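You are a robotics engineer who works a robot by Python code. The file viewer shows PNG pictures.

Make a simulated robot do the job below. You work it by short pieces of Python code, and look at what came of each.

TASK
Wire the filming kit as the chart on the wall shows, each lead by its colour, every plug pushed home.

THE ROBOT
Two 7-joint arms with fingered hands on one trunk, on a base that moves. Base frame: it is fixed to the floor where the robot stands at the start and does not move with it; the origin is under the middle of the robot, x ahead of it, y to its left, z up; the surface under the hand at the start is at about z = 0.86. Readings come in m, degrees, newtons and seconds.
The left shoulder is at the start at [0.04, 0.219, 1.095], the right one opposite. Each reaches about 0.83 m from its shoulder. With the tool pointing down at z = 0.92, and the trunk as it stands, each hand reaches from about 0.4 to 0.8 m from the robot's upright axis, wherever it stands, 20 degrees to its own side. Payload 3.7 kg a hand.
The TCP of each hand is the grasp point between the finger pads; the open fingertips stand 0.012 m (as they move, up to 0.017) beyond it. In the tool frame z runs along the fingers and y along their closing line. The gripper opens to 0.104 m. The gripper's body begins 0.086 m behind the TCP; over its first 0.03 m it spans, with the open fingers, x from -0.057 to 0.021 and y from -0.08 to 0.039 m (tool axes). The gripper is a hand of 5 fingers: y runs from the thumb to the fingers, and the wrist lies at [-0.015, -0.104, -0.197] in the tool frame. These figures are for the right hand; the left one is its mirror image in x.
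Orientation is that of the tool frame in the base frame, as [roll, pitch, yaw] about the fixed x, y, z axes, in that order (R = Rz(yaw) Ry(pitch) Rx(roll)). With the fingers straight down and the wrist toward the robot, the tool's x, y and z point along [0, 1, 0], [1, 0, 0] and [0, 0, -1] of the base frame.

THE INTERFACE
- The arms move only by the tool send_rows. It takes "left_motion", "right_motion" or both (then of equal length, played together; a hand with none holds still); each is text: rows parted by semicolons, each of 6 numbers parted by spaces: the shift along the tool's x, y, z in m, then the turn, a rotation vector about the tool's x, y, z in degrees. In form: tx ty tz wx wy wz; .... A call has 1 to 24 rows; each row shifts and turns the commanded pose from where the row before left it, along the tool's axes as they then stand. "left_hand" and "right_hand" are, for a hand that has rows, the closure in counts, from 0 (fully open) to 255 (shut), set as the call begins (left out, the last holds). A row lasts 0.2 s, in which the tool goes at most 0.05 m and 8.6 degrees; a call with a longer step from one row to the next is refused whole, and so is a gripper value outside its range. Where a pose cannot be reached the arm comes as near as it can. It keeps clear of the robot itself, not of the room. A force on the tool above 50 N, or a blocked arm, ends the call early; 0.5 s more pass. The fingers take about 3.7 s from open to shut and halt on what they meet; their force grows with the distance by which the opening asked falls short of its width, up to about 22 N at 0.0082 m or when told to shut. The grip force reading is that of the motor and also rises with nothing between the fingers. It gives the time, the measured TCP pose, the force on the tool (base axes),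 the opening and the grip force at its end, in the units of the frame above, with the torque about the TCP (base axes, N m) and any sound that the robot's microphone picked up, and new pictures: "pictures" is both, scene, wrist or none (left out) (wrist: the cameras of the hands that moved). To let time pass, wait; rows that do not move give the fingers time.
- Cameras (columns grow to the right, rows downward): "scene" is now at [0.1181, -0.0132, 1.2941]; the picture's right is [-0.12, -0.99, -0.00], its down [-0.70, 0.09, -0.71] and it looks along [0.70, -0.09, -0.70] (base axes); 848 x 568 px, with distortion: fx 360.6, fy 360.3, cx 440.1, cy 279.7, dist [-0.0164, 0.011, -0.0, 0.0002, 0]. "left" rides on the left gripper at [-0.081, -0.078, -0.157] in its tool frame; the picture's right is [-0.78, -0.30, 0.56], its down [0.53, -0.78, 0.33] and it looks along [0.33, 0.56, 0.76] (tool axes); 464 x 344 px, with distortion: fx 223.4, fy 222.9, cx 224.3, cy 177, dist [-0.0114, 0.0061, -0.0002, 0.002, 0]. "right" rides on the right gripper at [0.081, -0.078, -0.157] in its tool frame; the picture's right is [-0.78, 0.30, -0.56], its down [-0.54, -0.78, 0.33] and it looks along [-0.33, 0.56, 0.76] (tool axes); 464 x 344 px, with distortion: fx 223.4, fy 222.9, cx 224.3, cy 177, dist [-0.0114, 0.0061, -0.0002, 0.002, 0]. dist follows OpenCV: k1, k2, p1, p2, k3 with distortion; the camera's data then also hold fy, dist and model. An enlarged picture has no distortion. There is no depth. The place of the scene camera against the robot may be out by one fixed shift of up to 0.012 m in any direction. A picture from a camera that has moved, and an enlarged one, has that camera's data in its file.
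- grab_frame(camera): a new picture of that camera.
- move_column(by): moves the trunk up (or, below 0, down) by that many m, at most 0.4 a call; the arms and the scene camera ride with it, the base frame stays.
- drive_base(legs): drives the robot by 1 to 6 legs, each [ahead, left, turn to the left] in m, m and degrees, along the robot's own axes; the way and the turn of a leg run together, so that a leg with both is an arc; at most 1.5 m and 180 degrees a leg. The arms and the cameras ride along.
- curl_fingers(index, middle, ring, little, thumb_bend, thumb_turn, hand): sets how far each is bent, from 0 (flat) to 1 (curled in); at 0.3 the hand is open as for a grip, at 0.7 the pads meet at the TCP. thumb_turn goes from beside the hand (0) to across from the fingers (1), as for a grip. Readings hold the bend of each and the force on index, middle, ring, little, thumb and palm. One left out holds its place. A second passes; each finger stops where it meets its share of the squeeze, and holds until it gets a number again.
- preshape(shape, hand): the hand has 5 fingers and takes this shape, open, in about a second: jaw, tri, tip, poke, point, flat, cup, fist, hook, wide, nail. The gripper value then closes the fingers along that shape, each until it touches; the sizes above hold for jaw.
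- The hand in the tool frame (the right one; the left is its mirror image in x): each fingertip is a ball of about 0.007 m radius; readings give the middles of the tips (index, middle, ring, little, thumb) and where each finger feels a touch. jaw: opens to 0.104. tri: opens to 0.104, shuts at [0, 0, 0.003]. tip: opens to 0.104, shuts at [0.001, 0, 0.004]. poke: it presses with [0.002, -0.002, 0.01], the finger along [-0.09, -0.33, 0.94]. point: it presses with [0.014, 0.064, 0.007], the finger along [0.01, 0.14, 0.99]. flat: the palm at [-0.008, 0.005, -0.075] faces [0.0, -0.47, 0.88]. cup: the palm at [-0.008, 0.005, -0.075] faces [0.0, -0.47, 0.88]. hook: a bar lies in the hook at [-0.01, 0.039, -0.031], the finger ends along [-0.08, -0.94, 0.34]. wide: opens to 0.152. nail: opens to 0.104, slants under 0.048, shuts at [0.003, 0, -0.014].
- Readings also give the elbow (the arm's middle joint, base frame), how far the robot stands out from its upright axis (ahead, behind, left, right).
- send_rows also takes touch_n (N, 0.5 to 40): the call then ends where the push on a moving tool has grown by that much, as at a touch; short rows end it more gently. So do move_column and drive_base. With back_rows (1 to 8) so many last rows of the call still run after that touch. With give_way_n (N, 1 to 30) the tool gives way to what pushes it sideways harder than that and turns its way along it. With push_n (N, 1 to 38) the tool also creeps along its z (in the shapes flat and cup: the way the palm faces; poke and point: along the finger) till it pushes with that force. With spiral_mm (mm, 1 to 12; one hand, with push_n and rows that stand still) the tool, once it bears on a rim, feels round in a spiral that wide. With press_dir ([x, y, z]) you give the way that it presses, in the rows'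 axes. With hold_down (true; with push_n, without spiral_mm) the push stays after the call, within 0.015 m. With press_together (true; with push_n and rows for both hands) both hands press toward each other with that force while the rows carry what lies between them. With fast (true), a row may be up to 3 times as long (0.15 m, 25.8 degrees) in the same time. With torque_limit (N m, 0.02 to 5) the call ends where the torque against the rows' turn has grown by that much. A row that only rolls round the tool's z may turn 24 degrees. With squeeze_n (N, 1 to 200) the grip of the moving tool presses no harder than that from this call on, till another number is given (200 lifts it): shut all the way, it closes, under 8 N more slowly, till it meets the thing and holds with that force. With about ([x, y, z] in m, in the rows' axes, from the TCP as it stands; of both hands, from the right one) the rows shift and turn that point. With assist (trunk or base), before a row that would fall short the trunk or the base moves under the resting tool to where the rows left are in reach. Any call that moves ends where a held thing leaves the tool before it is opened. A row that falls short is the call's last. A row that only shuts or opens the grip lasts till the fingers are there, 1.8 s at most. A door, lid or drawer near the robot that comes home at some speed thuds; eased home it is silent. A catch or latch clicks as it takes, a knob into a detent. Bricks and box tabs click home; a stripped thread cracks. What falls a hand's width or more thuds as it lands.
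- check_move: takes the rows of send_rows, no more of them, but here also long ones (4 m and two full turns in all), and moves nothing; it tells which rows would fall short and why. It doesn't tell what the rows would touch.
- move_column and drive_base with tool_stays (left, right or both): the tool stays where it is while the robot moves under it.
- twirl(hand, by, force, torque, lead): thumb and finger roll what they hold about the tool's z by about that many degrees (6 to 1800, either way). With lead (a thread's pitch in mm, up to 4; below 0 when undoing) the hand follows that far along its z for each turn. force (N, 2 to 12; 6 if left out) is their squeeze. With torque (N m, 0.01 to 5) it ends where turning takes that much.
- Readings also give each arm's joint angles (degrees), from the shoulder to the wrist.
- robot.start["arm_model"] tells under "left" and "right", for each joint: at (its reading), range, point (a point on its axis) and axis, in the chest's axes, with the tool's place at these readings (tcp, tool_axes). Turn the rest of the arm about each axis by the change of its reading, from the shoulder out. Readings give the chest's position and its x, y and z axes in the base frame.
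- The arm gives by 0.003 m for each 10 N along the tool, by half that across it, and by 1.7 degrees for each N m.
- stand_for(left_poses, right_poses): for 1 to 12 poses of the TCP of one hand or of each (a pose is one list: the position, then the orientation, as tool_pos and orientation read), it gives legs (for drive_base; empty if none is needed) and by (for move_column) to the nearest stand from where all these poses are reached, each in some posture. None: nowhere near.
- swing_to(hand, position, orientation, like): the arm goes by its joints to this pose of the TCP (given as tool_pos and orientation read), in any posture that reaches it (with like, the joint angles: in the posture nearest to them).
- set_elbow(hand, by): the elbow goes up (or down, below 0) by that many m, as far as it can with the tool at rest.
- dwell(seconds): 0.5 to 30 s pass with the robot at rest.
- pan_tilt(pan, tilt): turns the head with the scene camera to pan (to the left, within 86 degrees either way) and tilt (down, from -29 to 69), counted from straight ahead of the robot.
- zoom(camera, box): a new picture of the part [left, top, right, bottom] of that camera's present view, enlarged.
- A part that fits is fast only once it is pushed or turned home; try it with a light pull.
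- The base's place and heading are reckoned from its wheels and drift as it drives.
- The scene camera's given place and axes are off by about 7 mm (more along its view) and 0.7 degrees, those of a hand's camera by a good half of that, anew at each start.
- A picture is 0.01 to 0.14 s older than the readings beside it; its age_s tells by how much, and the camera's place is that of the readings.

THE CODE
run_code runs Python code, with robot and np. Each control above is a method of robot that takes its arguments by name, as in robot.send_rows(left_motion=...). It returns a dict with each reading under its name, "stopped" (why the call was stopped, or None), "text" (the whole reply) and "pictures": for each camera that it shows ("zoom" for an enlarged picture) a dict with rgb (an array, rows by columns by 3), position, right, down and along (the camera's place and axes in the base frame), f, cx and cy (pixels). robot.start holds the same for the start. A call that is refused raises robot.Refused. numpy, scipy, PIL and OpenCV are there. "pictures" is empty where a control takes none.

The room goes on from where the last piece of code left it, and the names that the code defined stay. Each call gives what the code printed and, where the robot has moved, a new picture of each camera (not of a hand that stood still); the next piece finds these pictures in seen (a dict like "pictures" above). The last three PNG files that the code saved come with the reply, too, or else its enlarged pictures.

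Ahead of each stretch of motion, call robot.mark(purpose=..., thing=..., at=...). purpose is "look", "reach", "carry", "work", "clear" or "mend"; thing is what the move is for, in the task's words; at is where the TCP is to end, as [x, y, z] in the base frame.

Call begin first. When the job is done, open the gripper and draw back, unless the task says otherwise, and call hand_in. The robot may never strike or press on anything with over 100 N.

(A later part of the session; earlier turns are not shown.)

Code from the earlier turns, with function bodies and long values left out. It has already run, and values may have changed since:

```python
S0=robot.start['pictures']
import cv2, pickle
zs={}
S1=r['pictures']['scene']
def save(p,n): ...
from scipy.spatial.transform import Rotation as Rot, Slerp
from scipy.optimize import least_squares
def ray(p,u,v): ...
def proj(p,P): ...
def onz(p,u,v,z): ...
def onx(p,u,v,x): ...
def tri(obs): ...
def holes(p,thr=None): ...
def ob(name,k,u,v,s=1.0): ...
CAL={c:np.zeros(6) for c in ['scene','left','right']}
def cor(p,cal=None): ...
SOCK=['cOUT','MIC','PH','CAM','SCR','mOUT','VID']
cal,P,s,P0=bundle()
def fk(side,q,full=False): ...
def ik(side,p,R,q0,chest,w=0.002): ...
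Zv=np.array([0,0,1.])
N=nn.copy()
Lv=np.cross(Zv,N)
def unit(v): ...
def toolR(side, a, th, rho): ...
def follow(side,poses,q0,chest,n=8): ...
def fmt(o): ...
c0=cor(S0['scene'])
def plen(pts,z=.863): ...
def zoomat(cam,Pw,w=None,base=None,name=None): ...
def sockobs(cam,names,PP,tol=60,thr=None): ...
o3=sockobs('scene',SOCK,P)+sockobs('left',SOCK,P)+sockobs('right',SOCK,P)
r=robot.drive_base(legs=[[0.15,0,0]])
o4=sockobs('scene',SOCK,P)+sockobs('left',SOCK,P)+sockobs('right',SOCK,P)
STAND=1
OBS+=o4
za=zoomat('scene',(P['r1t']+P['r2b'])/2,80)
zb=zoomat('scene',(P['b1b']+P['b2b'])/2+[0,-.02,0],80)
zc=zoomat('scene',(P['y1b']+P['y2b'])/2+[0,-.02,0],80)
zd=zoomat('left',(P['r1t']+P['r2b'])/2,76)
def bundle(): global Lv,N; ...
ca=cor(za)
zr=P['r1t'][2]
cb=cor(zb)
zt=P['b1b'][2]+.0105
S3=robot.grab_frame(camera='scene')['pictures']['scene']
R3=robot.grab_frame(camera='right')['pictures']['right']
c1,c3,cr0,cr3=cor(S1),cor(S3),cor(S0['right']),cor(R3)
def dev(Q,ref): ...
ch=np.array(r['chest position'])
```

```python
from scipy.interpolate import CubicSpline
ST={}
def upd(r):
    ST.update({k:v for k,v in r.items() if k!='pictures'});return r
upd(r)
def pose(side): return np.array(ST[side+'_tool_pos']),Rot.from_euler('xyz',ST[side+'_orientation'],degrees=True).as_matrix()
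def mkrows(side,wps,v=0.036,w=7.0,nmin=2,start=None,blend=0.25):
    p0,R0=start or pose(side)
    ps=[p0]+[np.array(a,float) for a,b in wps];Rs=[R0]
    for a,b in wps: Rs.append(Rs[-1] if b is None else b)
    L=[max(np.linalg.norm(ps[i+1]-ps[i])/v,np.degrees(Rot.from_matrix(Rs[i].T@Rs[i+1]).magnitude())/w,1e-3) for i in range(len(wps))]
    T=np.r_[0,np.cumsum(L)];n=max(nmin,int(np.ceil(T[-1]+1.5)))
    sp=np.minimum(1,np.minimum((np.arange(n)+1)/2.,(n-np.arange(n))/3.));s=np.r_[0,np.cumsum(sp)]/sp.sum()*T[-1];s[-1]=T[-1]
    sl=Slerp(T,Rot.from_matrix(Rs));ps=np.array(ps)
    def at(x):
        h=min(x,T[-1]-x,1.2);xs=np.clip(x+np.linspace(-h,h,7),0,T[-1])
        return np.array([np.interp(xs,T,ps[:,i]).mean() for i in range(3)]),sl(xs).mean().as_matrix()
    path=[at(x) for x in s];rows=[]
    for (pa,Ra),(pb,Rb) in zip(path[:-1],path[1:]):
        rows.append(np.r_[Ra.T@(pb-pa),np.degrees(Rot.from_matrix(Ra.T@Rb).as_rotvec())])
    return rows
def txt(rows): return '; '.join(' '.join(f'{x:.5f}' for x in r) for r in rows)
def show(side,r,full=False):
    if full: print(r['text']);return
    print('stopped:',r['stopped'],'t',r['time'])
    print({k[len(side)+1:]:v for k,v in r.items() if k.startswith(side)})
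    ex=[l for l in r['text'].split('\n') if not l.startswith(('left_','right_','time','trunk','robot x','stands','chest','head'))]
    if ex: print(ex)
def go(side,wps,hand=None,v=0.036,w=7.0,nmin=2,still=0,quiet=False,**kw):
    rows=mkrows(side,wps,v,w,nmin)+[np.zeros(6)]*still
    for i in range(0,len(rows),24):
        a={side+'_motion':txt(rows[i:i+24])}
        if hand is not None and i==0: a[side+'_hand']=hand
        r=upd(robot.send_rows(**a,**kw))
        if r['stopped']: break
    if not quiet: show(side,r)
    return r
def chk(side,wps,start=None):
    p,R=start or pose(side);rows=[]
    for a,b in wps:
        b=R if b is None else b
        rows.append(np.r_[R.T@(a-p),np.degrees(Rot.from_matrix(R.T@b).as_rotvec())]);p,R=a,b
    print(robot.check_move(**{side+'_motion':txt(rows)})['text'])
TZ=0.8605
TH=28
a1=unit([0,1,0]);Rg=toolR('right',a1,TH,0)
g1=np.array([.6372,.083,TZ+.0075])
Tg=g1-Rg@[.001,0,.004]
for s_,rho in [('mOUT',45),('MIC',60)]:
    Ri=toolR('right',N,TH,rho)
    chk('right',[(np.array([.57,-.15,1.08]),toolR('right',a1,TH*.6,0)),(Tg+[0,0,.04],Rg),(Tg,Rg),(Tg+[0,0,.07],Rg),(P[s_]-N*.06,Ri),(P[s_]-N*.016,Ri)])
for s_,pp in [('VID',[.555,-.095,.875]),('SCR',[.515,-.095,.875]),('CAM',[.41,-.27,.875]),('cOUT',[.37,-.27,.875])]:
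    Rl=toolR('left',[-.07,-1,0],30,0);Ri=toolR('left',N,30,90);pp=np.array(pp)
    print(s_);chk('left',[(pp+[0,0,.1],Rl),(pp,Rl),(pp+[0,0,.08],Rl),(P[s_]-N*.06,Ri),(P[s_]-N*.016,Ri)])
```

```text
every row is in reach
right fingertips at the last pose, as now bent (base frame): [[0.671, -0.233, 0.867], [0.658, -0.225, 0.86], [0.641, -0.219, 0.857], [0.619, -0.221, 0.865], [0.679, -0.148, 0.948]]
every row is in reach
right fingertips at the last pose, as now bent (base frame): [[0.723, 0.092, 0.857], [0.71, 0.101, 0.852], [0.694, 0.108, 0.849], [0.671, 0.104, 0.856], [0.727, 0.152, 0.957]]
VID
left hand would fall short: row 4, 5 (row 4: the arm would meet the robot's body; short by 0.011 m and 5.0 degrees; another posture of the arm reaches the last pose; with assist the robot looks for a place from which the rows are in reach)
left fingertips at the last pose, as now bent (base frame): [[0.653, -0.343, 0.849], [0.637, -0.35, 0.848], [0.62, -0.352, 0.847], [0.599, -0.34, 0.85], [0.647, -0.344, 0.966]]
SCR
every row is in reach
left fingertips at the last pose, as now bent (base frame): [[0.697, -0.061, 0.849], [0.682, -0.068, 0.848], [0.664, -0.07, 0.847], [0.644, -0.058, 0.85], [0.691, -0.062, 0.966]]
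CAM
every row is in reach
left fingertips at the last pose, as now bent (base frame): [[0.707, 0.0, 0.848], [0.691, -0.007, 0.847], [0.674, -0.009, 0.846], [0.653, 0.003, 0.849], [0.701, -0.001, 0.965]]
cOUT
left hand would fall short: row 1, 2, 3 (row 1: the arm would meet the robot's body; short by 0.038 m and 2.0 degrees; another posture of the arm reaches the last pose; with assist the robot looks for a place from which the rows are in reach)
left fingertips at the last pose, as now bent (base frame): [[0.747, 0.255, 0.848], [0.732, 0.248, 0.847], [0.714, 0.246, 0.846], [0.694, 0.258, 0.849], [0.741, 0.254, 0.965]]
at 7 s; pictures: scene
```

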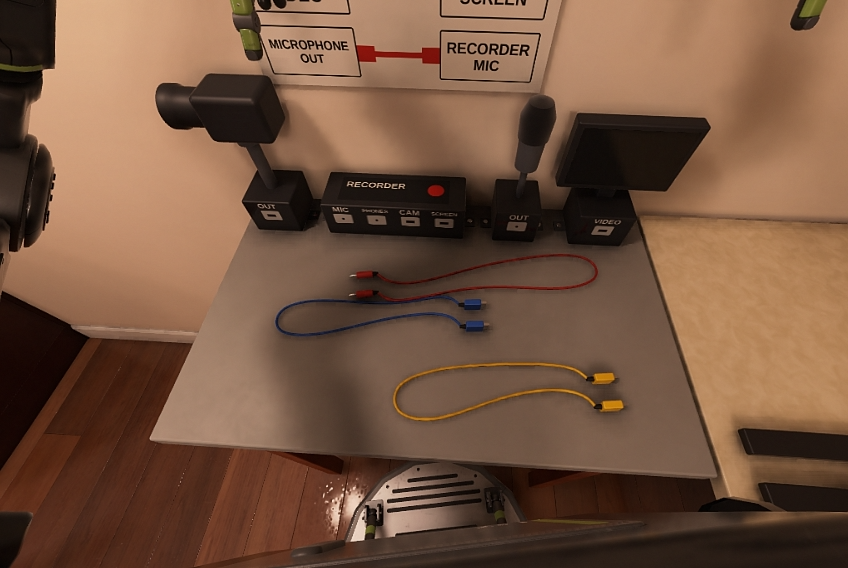

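```python
robot.mark(purpose='reach',thing='red lead, first plug',at=Tg.tolist())
r=upd(robot.preshape(shape='tip',hand='right'));show('right',r)
r=go('right',[(np.array([.57,-.15,1.08]),toolR('right',a1,TH*.6,0)),(Tg+[0,-.01,.06],Rg),(Tg+[0,0,.025],Rg)],hand=186)
za=zoomat('scene',g1+[0,0,.015],110,name='a');zb=zoomat('right',g1+[0,0,.012],130,name='b')
```

```text
stopped: None t 7.8
{'tool_pos': [0.6234, -0.3341, 1.2753], 'orientation': [-179.9, -0.2, 89.8], 'contact_force': [0.3, 0.0, -0.7], 'moment': [0.01, 0.01, -0.02], 'finger_gap': 0.098, 'grasp_force': 0.0, 'shape': 'tip', 'bend': [0.31, 0.9, 0.92, 0.93, 0.3, 0.97], 'finger forces': [0.1, 0.1, 0.1, 0.1, 0.0, 0.0], 'fingertips': [[0.0001, 0.0585, 0.0011], [-0.0093, -0.0029, -0.0433], [-0.0253, -0.0084, -0.0509], [-0.0365, -0.0092, -0.056], [0.0003, -0.0587, 0.0015]], 'joint angles': [91.6, 51.9, -36.0, 96.4, 69.8, -115.4, 29.8], 'elbow': [0.391, -0.4635, 1.2335]}
stopped: None t 12.6
{'tool_pos': [0.6376, 0.0804, 0.8976], 'orientation': [-179.8, -27.9, 90.2], 'contact_force': [-0.3, 0.0, 0.6], 'moment': [0.02, -0.01, 0.01], 'finger_gap': 0.0273, 'grasp_force': 0.1, 'shape': 'tip', 'bend': [0.59, 0.93, 0.95, 0.96, 0.59, 1.0], 'finger forces': [0.1, 0.0, 0.0, 0.0, 0.1, 0.1], 'fingertips': [[0.001, 0.0194, 0.0043], [-0.0088, -0.0041, -0.0456], [-0.0251, -0.0071, -0.0551], [-0.0376, -0.0084, -0.0624], [0.0001, -0.0219, 0.0034]], 'joint angles': [51.2, 18.0, -71.5, 101.5, 23.7, -67.0, 86.7], 'elbow': [0.4336, -0.3013, 1.0261], "joints allow a turn about the tool's z of": [130.0, -50.0]}
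["right joints allow a turn about the tool's z of: [130.0, -50.0]"]
at 13 s; pictures: scene, right, a.png, b.png
```

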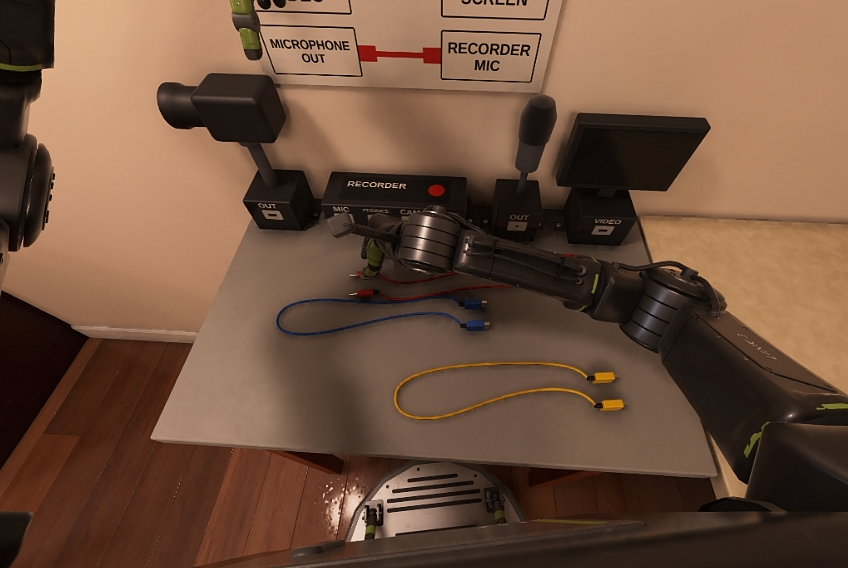

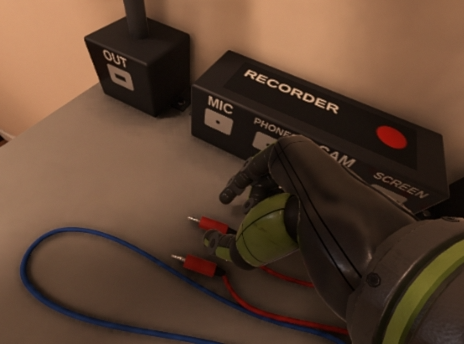

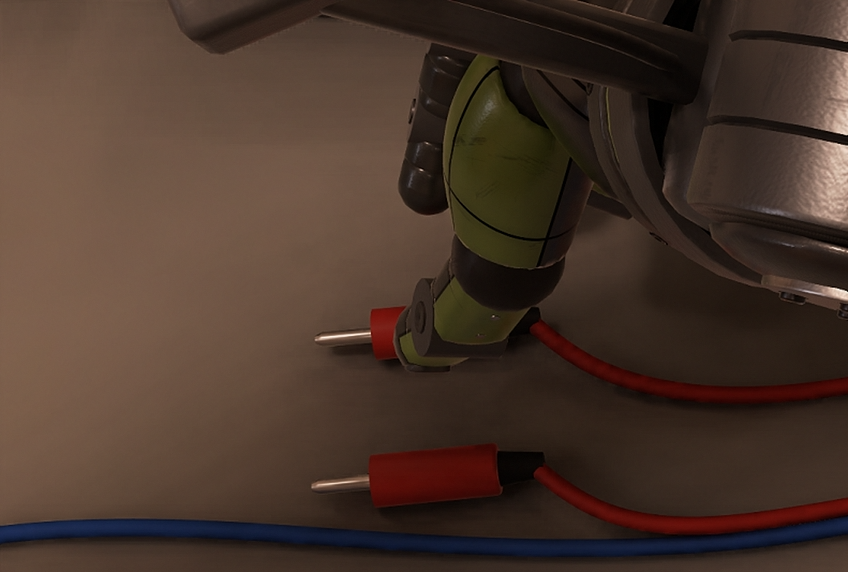

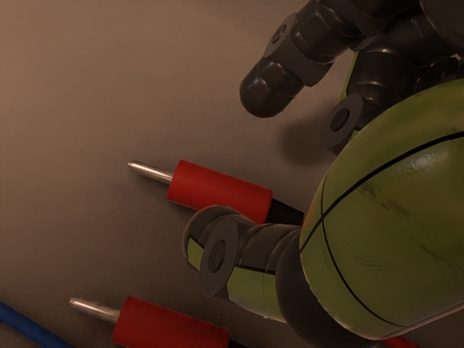

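```python
def tips(side):
    p,R=pose(side);return p+np.array(ST[side+'_fingertips'])@R.T
print(proj(cor(za),tips('right')[[0,4]]),proj(cor(zb),tips('right')[[0,4]]))
print(proj(cor(za),np.array([P['r1t'],P['r2t']])),proj(cor(zb),np.array([P['r1t'],P['r2t']])))
o5=sockobs('right',['cOUT','MIC'],P)+sockobs('scene',['cOUT','mOUT','VID'],P)
zc=zoomat('right',tips('right')[0],76,name='b');zd=zoomat('left',tips('right')[0],76,name='c');ze=zoomat('scene',tips('right')[0],60,name='a')
print(proj(cor(zc),tips('right')[0]),proj(cor(zd),tips('right')[[0,4]]),proj(cor(ze),tips('right')[0]))
```

```text
[[421.0372 190.6594]
 [424.3009 339.151 ]] [[262.6807  89.3797]
 [216.0586 235.9408]]
[[312.6886 342.4356]
 [309.1288 490.209 ]] [[129.8203 161.1267]
 [ 70.618  300.0997]]
right cOUT resid [1.2 8.5] 1272
right MIC resid [-3.9  8.2] 327
scene cOUT resid [ 3.5 -4.5] 1928
scene mOUT resid [ 1.6 -4. ] 626
scene VID resid [ 1.4 -3.9] 2202
[234.7956 176.8092] [[232.7076 175.8523]
 [327.0083 317.6546]] [432.2624 287.7316]
at 13 s; pictures: b.png, c.png, a.png
```

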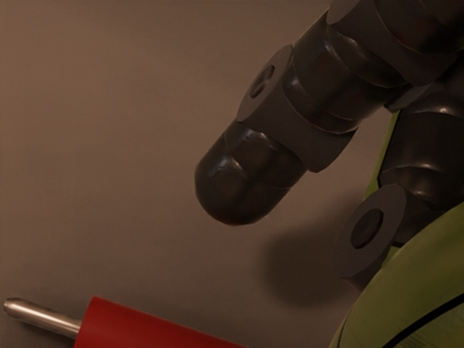

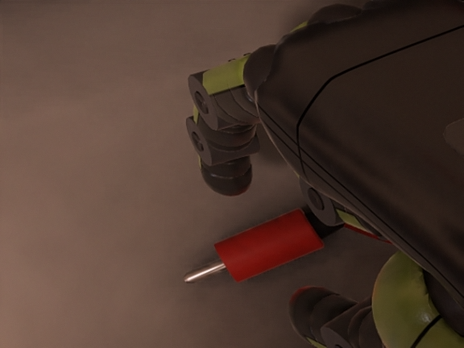

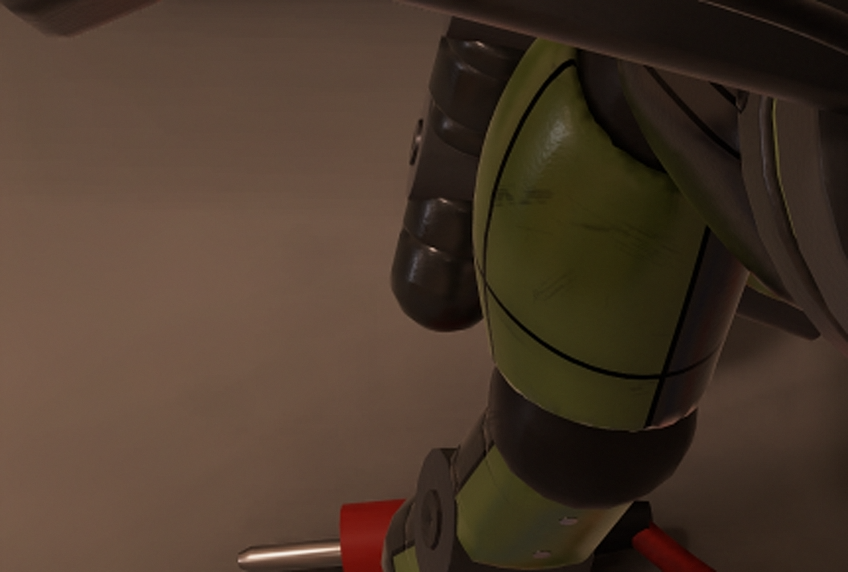

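```python
OBS+=o5
for n,z,u,v in [('r1t',za,315,340),('r2t',za,311,487),('r1t',zb,127,163),('r2t',zb,69,301),('r1t',zd,183,280)]: ob(n,z,u,v,1.5)
for o in OBS: o[1].setdefault('stand',STAND)
Tg=g1-Rg@[.0005,-.001,.004]
r=go('right',[(Tg+[0,0,.006],Rg),(Tg+[0,0,-.002],Rg)],v=.004,touch_n=2.5)
print(tips('right')[[0,4]])
zd=zoomat('left',g1,76,name='c');zb=zoomat('right',g1,110,name='b')
```

```text
stopped: stopped in row 9 (right hand): the force on the tool changed by as much as was asked; the commanded pose now lies on the row's line, as far along as the tool got t 14.9
{'tool_pos': [0.6383, 0.08, 0.8715], 'orientation': [179.8, -27.8, 89.9], 'contact_force': [-0.1, -0.8, 0.8], 'moment': [0.02, 0.02, 0.01], 'finger_gap': 0.0275, 'grasp_force': 0.1, 'shape': 'tip', 'bend': [0.59, 0.93, 0.95, 0.96, 0.59, 1.0], 'finger forces': [0.0, 0.1, 0.0, 0.1, 0.5, 0.1], 'fingertips': [[0.001, 0.0194, 0.0043], [-0.0088, -0.0041, -0.0456], [-0.0251, -0.0071, -0.0551], [-0.0376, -0.0084, -0.0624], [0.0016, -0.0214, 0.0028]], 'touch': [None, None, None, None, [-0.0054, -0.0241, 0.0103]], 'joint angles': [48.7, 17.5, -72.3, 98.9, 20.4, -64.0, 87.1], 'elbow': [0.4248, -0.2978, 1.0145], "joints allow a turn about the tool's z of": [140.0, -170.0]}
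["right joints allow a turn about the tool's z of: [140.0, -170.0]", "stopped in row 9 (right hand): the force on the tool changed by as much as was asked; the commanded pose now lies on the row's line, as far along as the tool got"]
[[0.6577 0.0828 0.8682]
 [0.6169 0.0828 0.8697]]
at 15 s; pictures: scene, right, c.png, b.png
```

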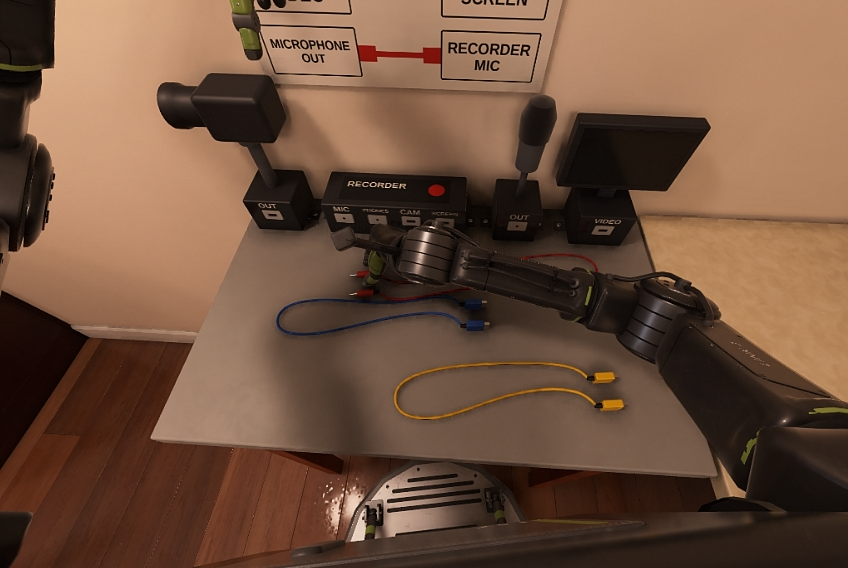

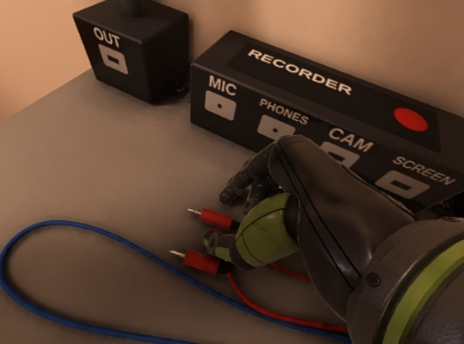

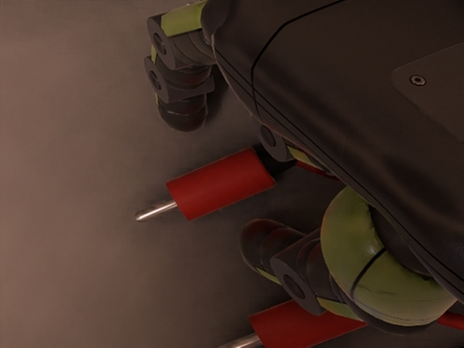

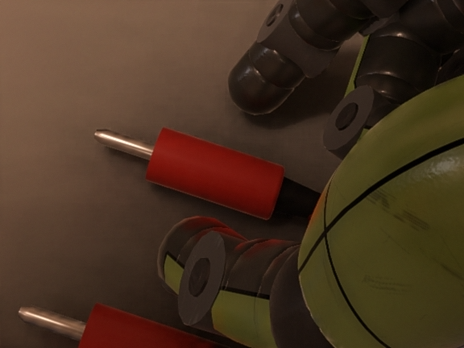

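```python
def grip(side,c,n=1,**kw):
    r=upd(robot.send_rows(**{side+'_motion':txt([np.zeros(6)]*n),side+'_hand':c},**kw));show(side,r);return r
r=grip('right',255)
print(tips('right')[[0,4]])
zd=zoomat('left',g1,76,name='c');zb=zoomat('right',g1,110,name='b')
```

```text
stopped: None t 16.4
{'tool_pos': [0.6384, 0.0799, 0.8718], 'orientation': [179.8, -27.8, 89.9], 'contact_force': [-0.2, 0.2, 2.2], 'mean force': [-0.18, -0.01, 1.96], 'moment': [0.0, -0.01, -0.01], 'finger_gap': 0.0048, 'grasp_force': 9.6, 'shape': 'tip', 'bend': [0.68, 0.96, 0.98, 1.0, 0.68, 1.0], 'finger forces': [11.8, 0.0, 0.0, 0.0, 11.7, 0.1], 'fingertips': [[0.0006, 0.0092, 0.0034], [-0.009, -0.004, -0.0518], [-0.0247, -0.007, -0.0602], [-0.0365, -0.0072, -0.0659], [0.0013, -0.0111, 0.0036]], 'touch': [[0.0003, 0.0054, 0.0053], None, None, None, [0.0001, -0.0062, 0.0048]], 'joint angles': [48.7, 17.5, -72.3, 98.9, 20.3, -64.1, 87.1], 'elbow': [0.4228, -0.3019, 1.0162], "joints allow a turn about the tool's z of": [140.0, -170.0]}
["right joints allow a turn about the tool's z of: [140.0, -170.0]"]
[[0.6476 0.082  0.8691]
 [0.6273 0.0828 0.8692]]
at 16 s; pictures: scene, right, c.png, b.png
```

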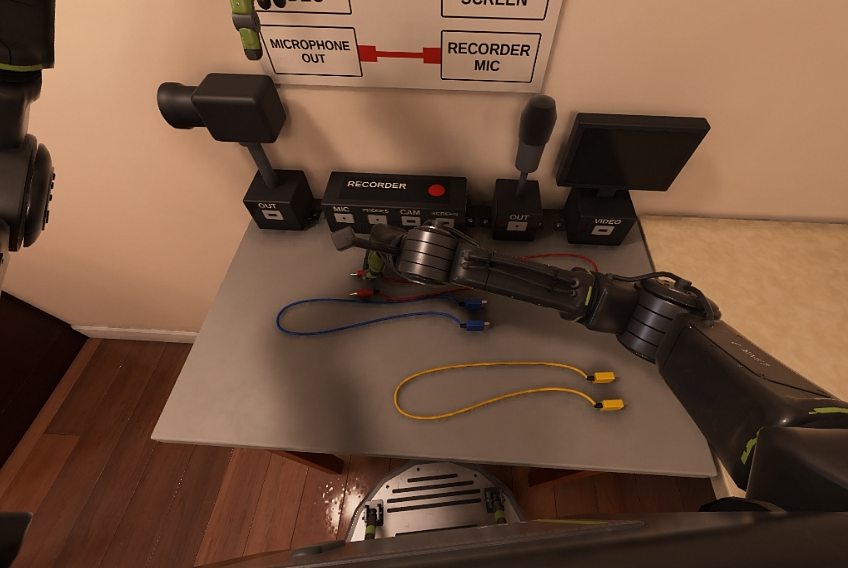

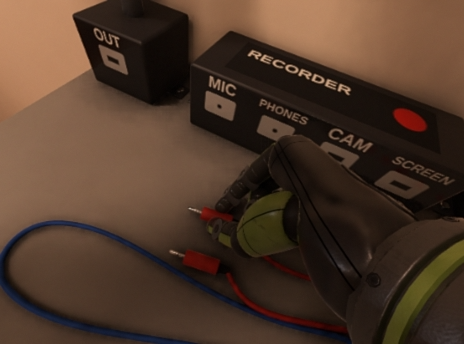

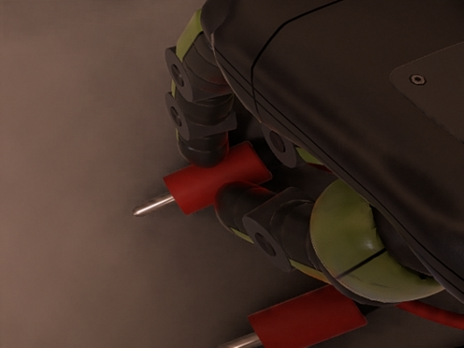

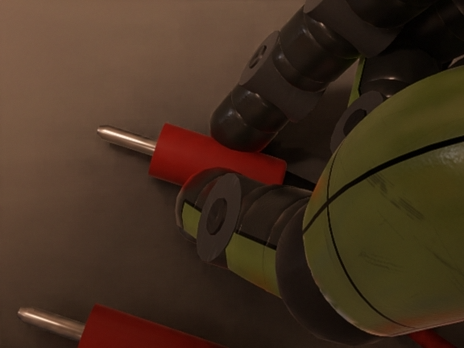

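```python
Ri=toolR('right',N,TH,45)
Tin=P['mOUT']-N*.0165-Ri@[0,-.0005,.006]
robot.mark(purpose='carry',thing='red lead, plug to microphone OUT',at=Tin.tolist())
p,R=pose('right')
r=go('right',[(p+[0,0,.03],Rg)],v=.012,quiet=True);print(r['right_finger forces'],r['stopped'])
if r['right_finger forces'][0]>5:
    r=go('right',[(p+[0,-.04,.065],toolR('right',[.25,1,0],TH,8)),(Tin-N*.055+[0,0,.02],Ri),(Tin-N*.026,Ri)],v=.03,w=6)
za=zoomat('scene',P['mOUT']-N*.02,80,name='a');zb=zoomat('right',P['mOUT']-N*.02,110,name='b')
```

```text
[0.0, 0.0, 0.1, 0.0, 0.0, 0.1] stopped in row 4 (right hand): the held thing left the tool; the commanded pose is now the measured one
at 17 s; pictures: scene, right, a.png, b.png
```

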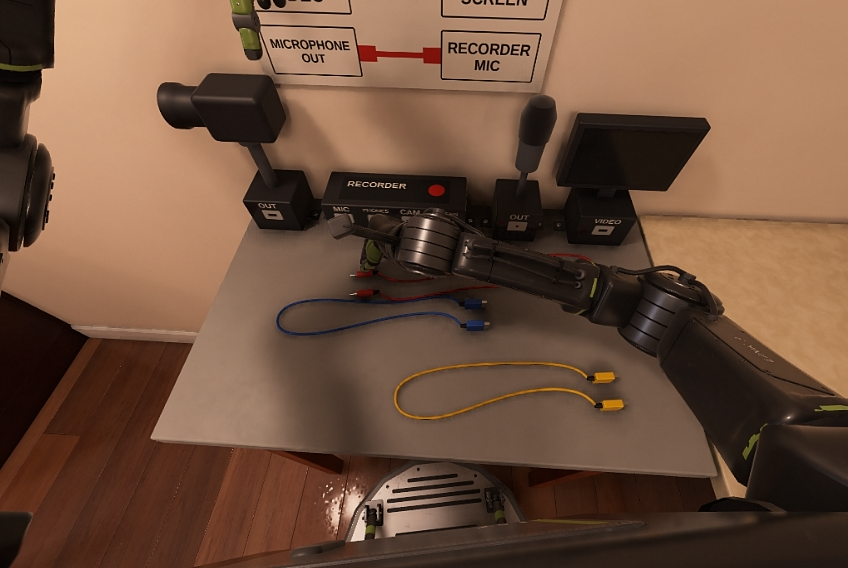

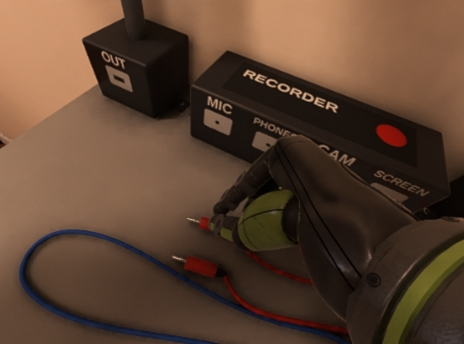

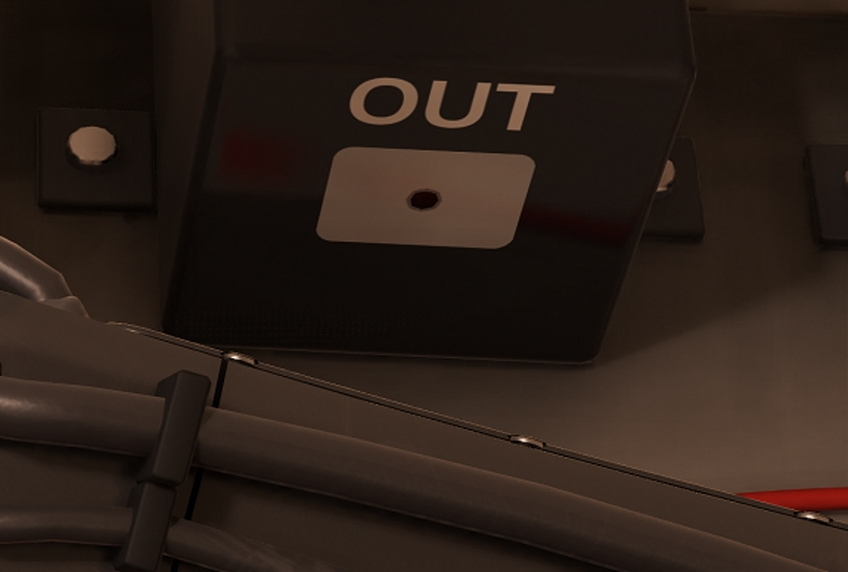

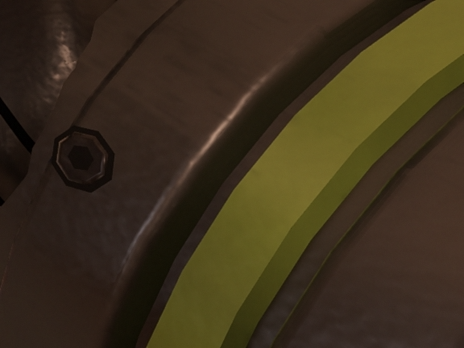

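```python
print(r['text'])
t=tips('right')[[0,4]].mean(0)
zd=zoomat('left',t,60,name='c');zb=zoomat('right',t,90,name='b');za=zoomat('scene',t,80,name='a')
for z,n in((zd,'c'),(zb,'b')): save(cv2.resize((255*(z['rgb']/255.)**.65).astype(np.uint8),None,fx=2,fy=2,interpolation=cv2.INTER_CUBIC),n)
```

```text
time: 17.5
left_tool_pos: [0.698, 0.1266, 1.2396]
left_orientation: [-179.9, 0.0, 89.7]
left_contact_force: [0.4, 0.4, -0.2]
left_moment: [0.03, -0.02, 0.0]
left_finger_gap: 0.1038
left_grasp_force: 0.1
left_shape: jaw
left_bend: [0.3, 0.3, 0.3, 0.3, 0.3, 0.97]
left_finger forces: [0.1, 0.1, 0.0, 0.0, 0.1, 0.0]
left_fingertips: [[-0.0064, 0.0579, 0.0028], [0.0114, 0.0591, 0.0035], [0.0276, 0.0598, 0.0002], [0.0436, 0.0567, -0.0194], [-0.0005, -0.0584, 0.0025]]
left_joint angles: [89.1, 20.4, -41.9, 88.7, 49.5, -115.6, 43.3]
left_elbow: [0.4903, 0.3131, 1.2261]
right_tool_pos: [0.637, 0.0787, 0.8973]
right_orientation: [179.9, -28.2, 89.8]
right_contact_force: [-0.5, 0.4, -0.3]
right_moment: [0.0, 0.0, 0.01]
right_finger_gap: 0.0
right_grasp_force: 12.0
right_shape: tip
right_bend: [0.67, 0.93, 0.95, 0.96, 0.7, 1.0]
right_finger forces: [0.0, 0.0, 0.1, 0.0, 0.0, 0.1]
right_fingertips: [[0.0021, 0.0068, 0.005], [-0.0089, -0.0041, -0.0476], [-0.025, -0.007, -0.055], [-0.0364, -0.0082, -0.0624], [0.0004, -0.0074, 0.0036]]
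right_joint angles: [50.2, 17.7, -70.8, 101.6, 22.4, -67.1, 86.8]
right_elbow: [0.4302, -0.2999, 1.0228]
right joints allow a turn about the tool's z of: [130.0, -50.0]
trunk travel left (down, up): [-0.45, 0.022]
robot x, y, heading: [0.1529, -0.0063, -0.1]
stands out: [0.622, 0.306, 0.394, 0.361]
chest position: [0.155, -0.0011, 1.2114]
chest axes: [[1.0, -0.0032, -0.003], [0.0032, 1.0, -0.0004], [0.003, 0.0004, 1.0]]
head pan, tilt: [-5.0, 56.1]
stopped in row 4 (right hand): the held thing left the tool; the commanded pose is now the measured one
at 17 s; pictures: a.png, c.png, b.png
```

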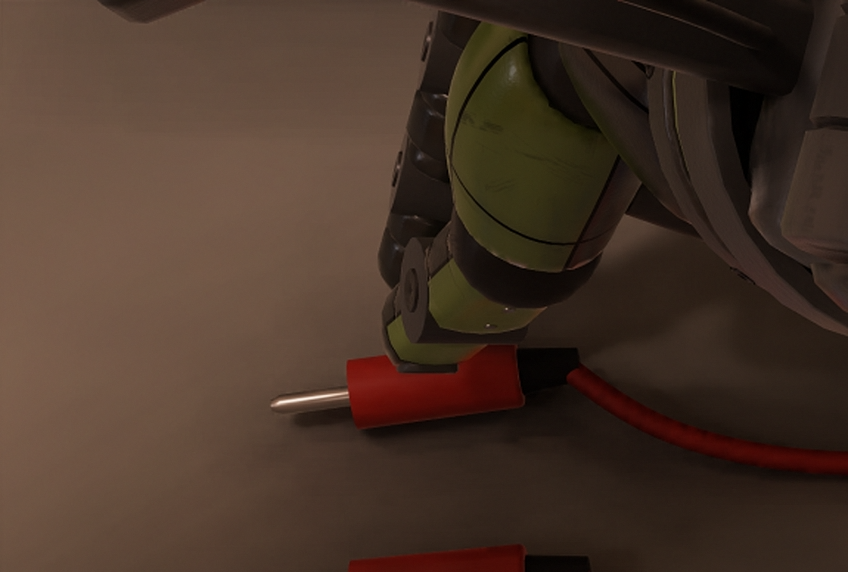

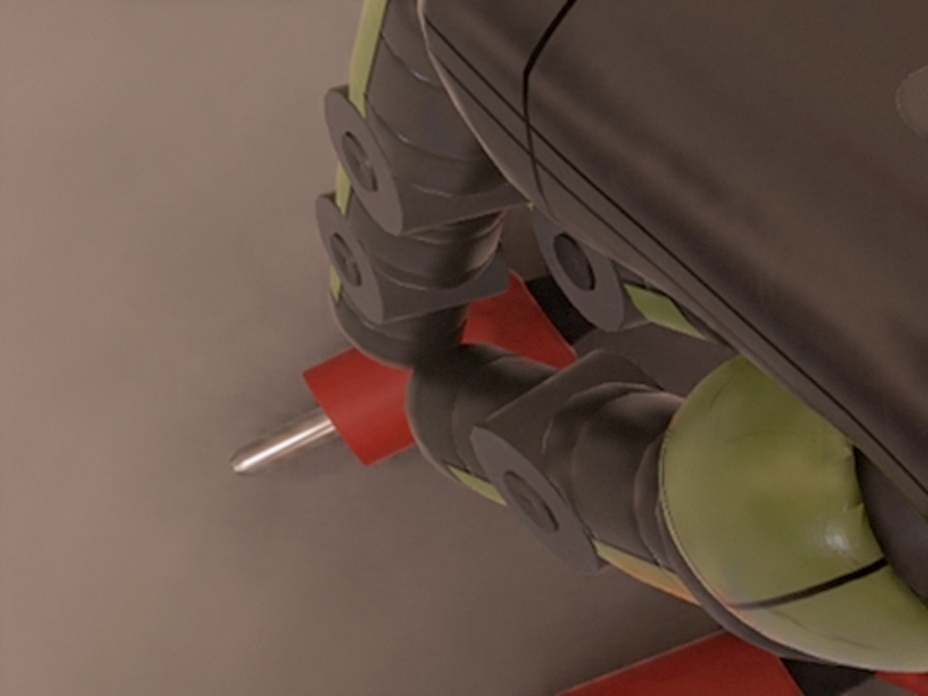

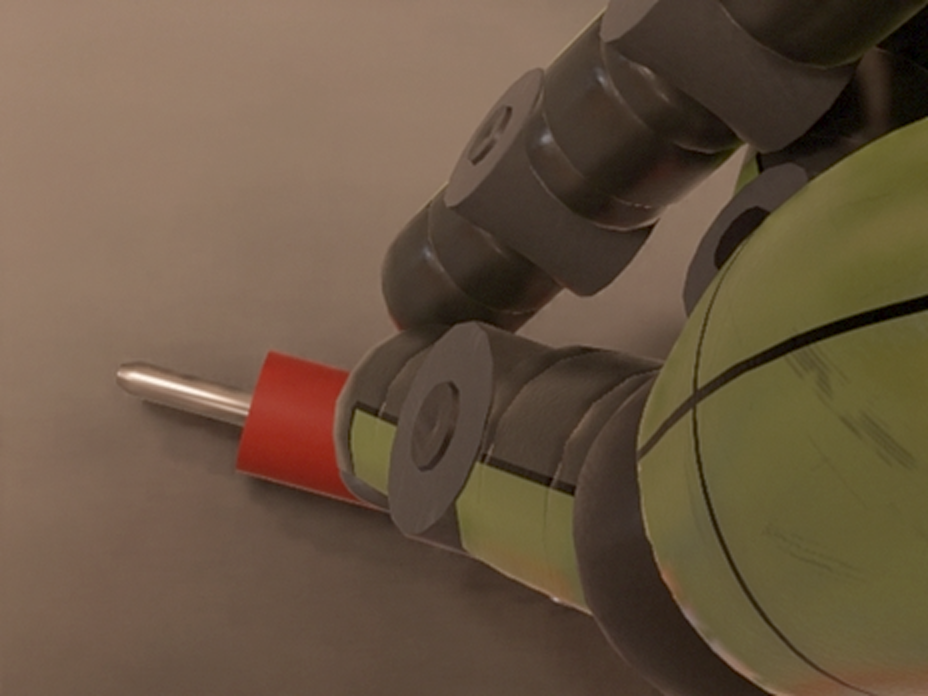

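```python
ca=cor(za);print(onz(ca,270,406,.866),onz(ca,350,394,.866),onz(ca,520,376,.866))
cd=cor(zd);print(onz(cd,115,233,.866),onz(cd,167,209,.866),onz(cd,272,158,.866))
robot.mark(purpose='mend',thing='red lead, first plug',at=[.637,.083,.856])
r=upd(robot.preshape(shape='nail',hand='right'));show('right',r)
TH=15;Rg=toolR('right',a1,TH,0)
r=go('right',[(g1+[0,0,.02]-Rg@[.003,0,-.012],Rg)],hand=198,nmin=14)
t=tips('right')[[0,4]].mean(0);print(tips('right')[[0,4]])
def br(z,k=2,g=.65): return cv2.resize((255*(z['rgb']/255.)**g).astype(np.uint8),None,fx=k,fy=k,interpolation=cv2.INTER_CUBIC)
def look3(t,ws=(80,90,60),cams=('scene','right','left')):
    out=[]
    for c,w,n in zip(cams,ws,'abc'):
        z=zoomat(c,t,w);z['stand']=STAND;save(br(z,1 if c=='scene' else 2),n);out.append(z)
    return out
za,zb,zd=look3(t)
```

```text
[0.6372 0.113  0.866 ] [0.6383 0.0997 0.866 ] [0.6392 0.0712 0.866 ]
[0.6373 0.1158 0.866 ] [0.6379 0.1019 0.866 ] [0.6397 0.0743 0.866 ]
stopped: None t 18.4
{'tool_pos': [0.6371, 0.0788, 0.8971], 'orientation': [179.9, -28.2, 89.8], 'contact_force': [-0.7, 0.4, 0.3], 'moment': [0.0, 0.0, 0.02], 'finger_gap': 0.0901, 'grasp_force': 0.1, 'shape': 'nail', 'bend': [0.32, 0.93, 0.95, 0.96, 0.35, 0.98], 'finger forces': [0.0, 0.0, 0.0, 0.0, 0.0, 0.0], 'fingertips': [[0.0016, 0.0568, 0.0018], [-0.0083, -0.0037, -0.0467], [-0.025, -0.007, -0.055], [-0.0369, -0.0073, -0.062], [-0.0005, -0.0575, 0.0019]], 'joint angles': [50.1, 17.7, -70.8, 101.5, 22.4, -67.0, 86.8], 'elbow': [0.4302, -0.2999, 1.0228]}
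stopped: None t 21.7
{'tool_pos': [0.6382, 0.0841, 0.8749], 'orientation': [179.9, -15.1, 89.9], 'contact_force': [0.4, -0.5, 0.5], 'moment': [0.02, 0.0, -0.02], 'finger_gap': 0.0235, 'grasp_force': 0.1, 'shape': 'nail', 'bend': [0.72, 0.93, 0.95, 0.96, 0.5, 1.0], 'finger forces': [0.0, 0.1, 0.0, 0.1, 0.0, 0.0], 'fingertips': [[0.0031, 0.0186, -0.0143], [-0.0083, -0.0037, -0.0467], [-0.025, -0.007, -0.055], [-0.0369, -0.0073, -0.062], [0.0034, -0.0186, -0.0144]], 'joint angles': [53.7, 10.8, -75.4, 95.2, 20.9, -77.3, 83.3], 'elbow': [0.4455, -0.2628, 1.0292], "joints allow a turn about the tool's z of": [100.0, -60.0]}
["right joints allow a turn about the tool's z of: [100.0, -60.0]"]
[[0.6568 0.0833 0.8895]
 [0.6196 0.0837 0.8897]]
at 22 s; pictures: scene, right, a.png, b.png, c.png
```

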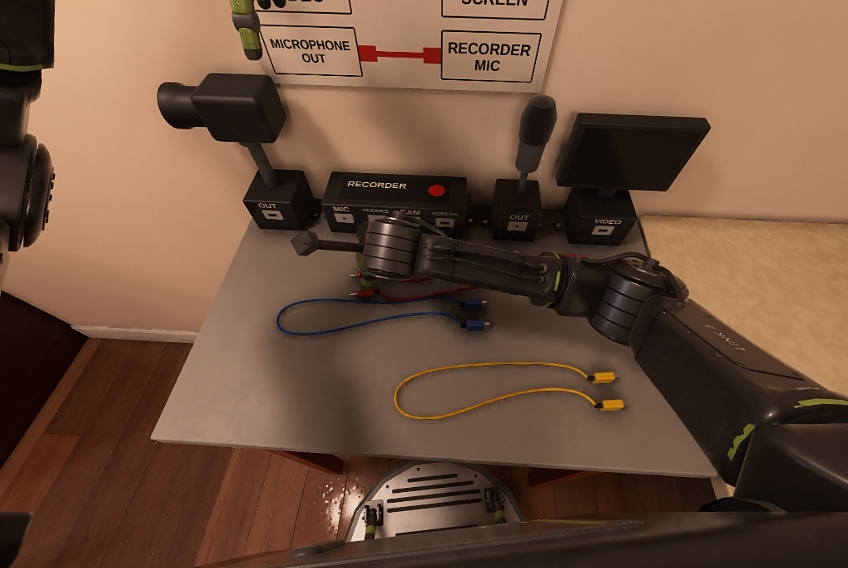

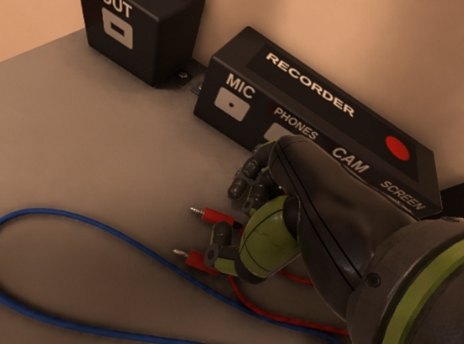

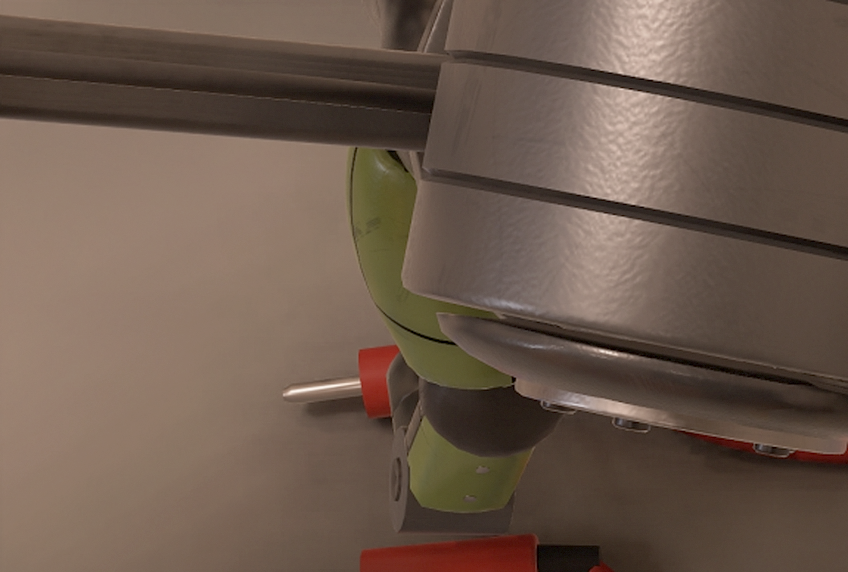

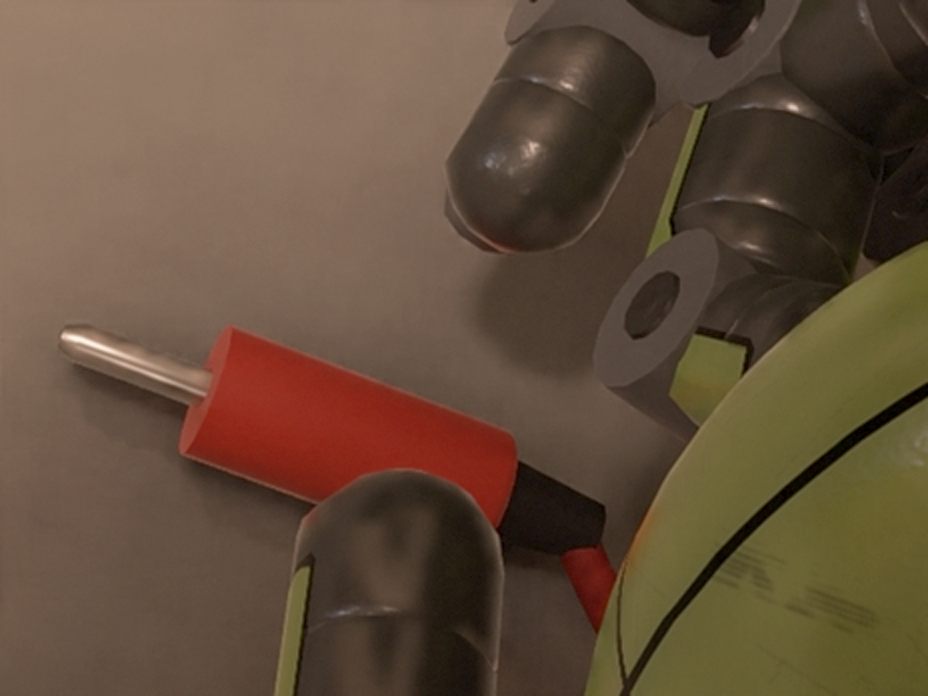

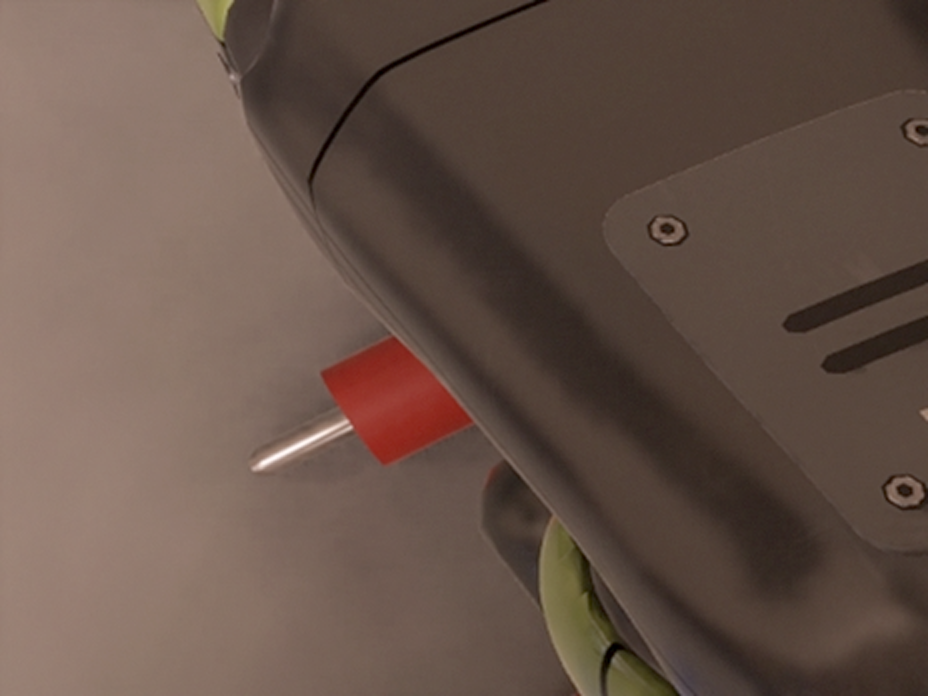

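```python
zw=zoomat('right',t,170,name='b');save(br(zw),'b')
print(onz(cor(zb),29,171,.866),onz(cor(zb),103,196,.866),onz(cor(zb),292,263,.866))
print(proj(cor(zb),tips('right')[[0,4]])*2)
```

```text
[0.6347 0.1127 0.866 ] [0.6361 0.0992 0.866 ] [0.6392 0.063  0.866 ]
[[533.3491 164.244 ]
 [398.6278 563.7888]]
at 22 s; pictures: b.png
```

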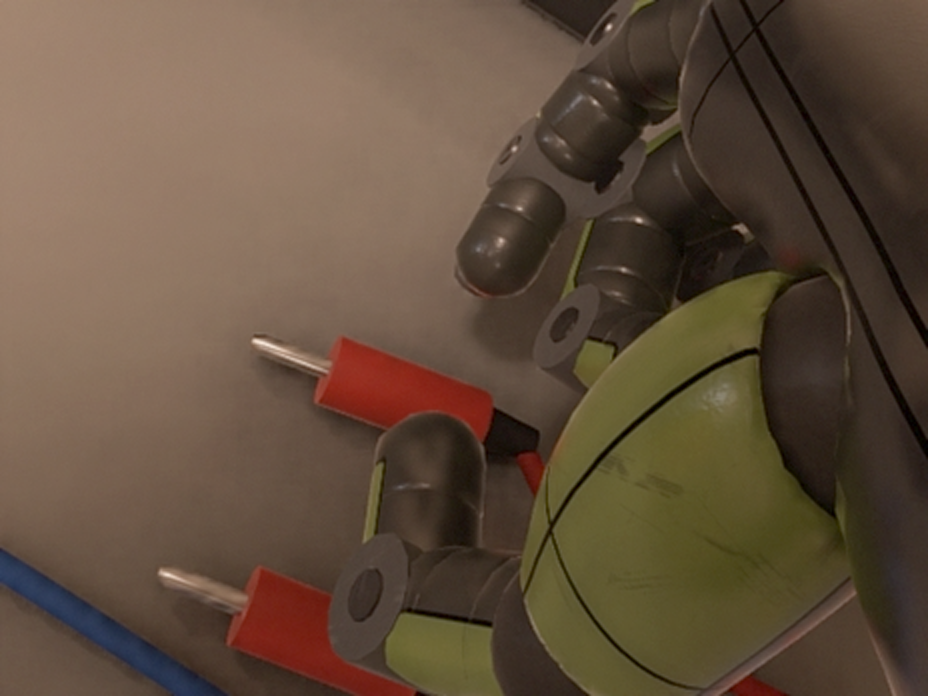

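```python
Q,e=tri([(cor(zw),365/2,595/2),(cor(za),398,480)]);p,R=pose('right');print(Q,e,R.T@(Q-p), Q-tips('right')[4])
print(tri([(cor(zw),251/2,343/2),(cor(za),282,393),(cor(zd),125,233)]),tri([(cor(zw),160/2,576/2),(cor(zs['red']),111,383)]))
```

```text
[0.5974 0.0876 0.8968] [np.float64(0.6), np.float64(0.6)] [ 0.009  -0.0408 -0.0204] [-0.0222  0.0039  0.0072]
(array([0.6363, 0.1136, 0.8666]), [np.float64(1.8), np.float64(1.1), np.float64(1.9)]) (array([0.5953, 0.1121, 0.8685]), [np.float64(1.0), np.float64(1.0)])
at 22 s; pictures: none, as the robot has not moved
```

```python
TZ=.8598
a1=unit([-.045,1,0]);TH=15;Rg=toolR('right',a1,TH,4)
g1=np.array([.638,.0845,TZ+.008])
Tg=g1-Rg@[.0007,-.001,.004]
robot.mark(purpose='mend',thing='red lead, first plug',at=Tg.tolist())
r=go('right',[(Tg+[0,0,.024],Rg)],quiet=True)
r=upd(robot.preshape(shape='tip',hand='right'))
r=go('right',[(Tg+[0,0,.018],Rg)],hand=205,nmin=13,quiet=True);print(r['right_finger_gap'])
r=go('right',[(Tg+[0,0,.002],Rg)],v=.008)
print(tips('right')[[0,4]])
za,zb,zd=look3(g1)
```

```text
0.0206
stopped: None t 29.8
{'tool_pos': [0.6399, 0.0822, 0.8738], 'orientation': [-175.7, -15.4, 91.5], 'contact_force': [-1.1, 0.7, 1.6], 'moment': [0.03, 0.03, 0.05], 'finger_gap': 0.0206, 'grasp_force': 0.1, 'shape': 'tip', 'bend': [0.62, 0.93, 0.95, 0.96, 0.62, 1.0], 'finger forces': [1.0, 0.1, 0.0, 0.1, 0.1, 0.0], 'fingertips': [[-0.0007, 0.017, 0.0046], [-0.0083, -0.0037, -0.0467], [-0.025, -0.007, -0.0546], [-0.0363, -0.0076, -0.0621], [0.0002, -0.0177, 0.0028]], 'touch': [[-0.0051, 0.0168, 0.0106], None, None, None, None], 'joint angles': [55.3, 11.2, -74.3, 92.8, 28.2, -75.2, 78.8], 'elbow': [0.4519, -0.2647, 1.0385], "joints allow a turn about the tool's z of": [90.0, -130.0]}
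["right joints allow a turn about the tool's z of: [90.0, -130.0]"]
[[0.6565 0.0835 0.868 ]
 [0.622  0.0823 0.8724]]
at 30 s; pictures: scene, right, a.png, b.png, c.png
```

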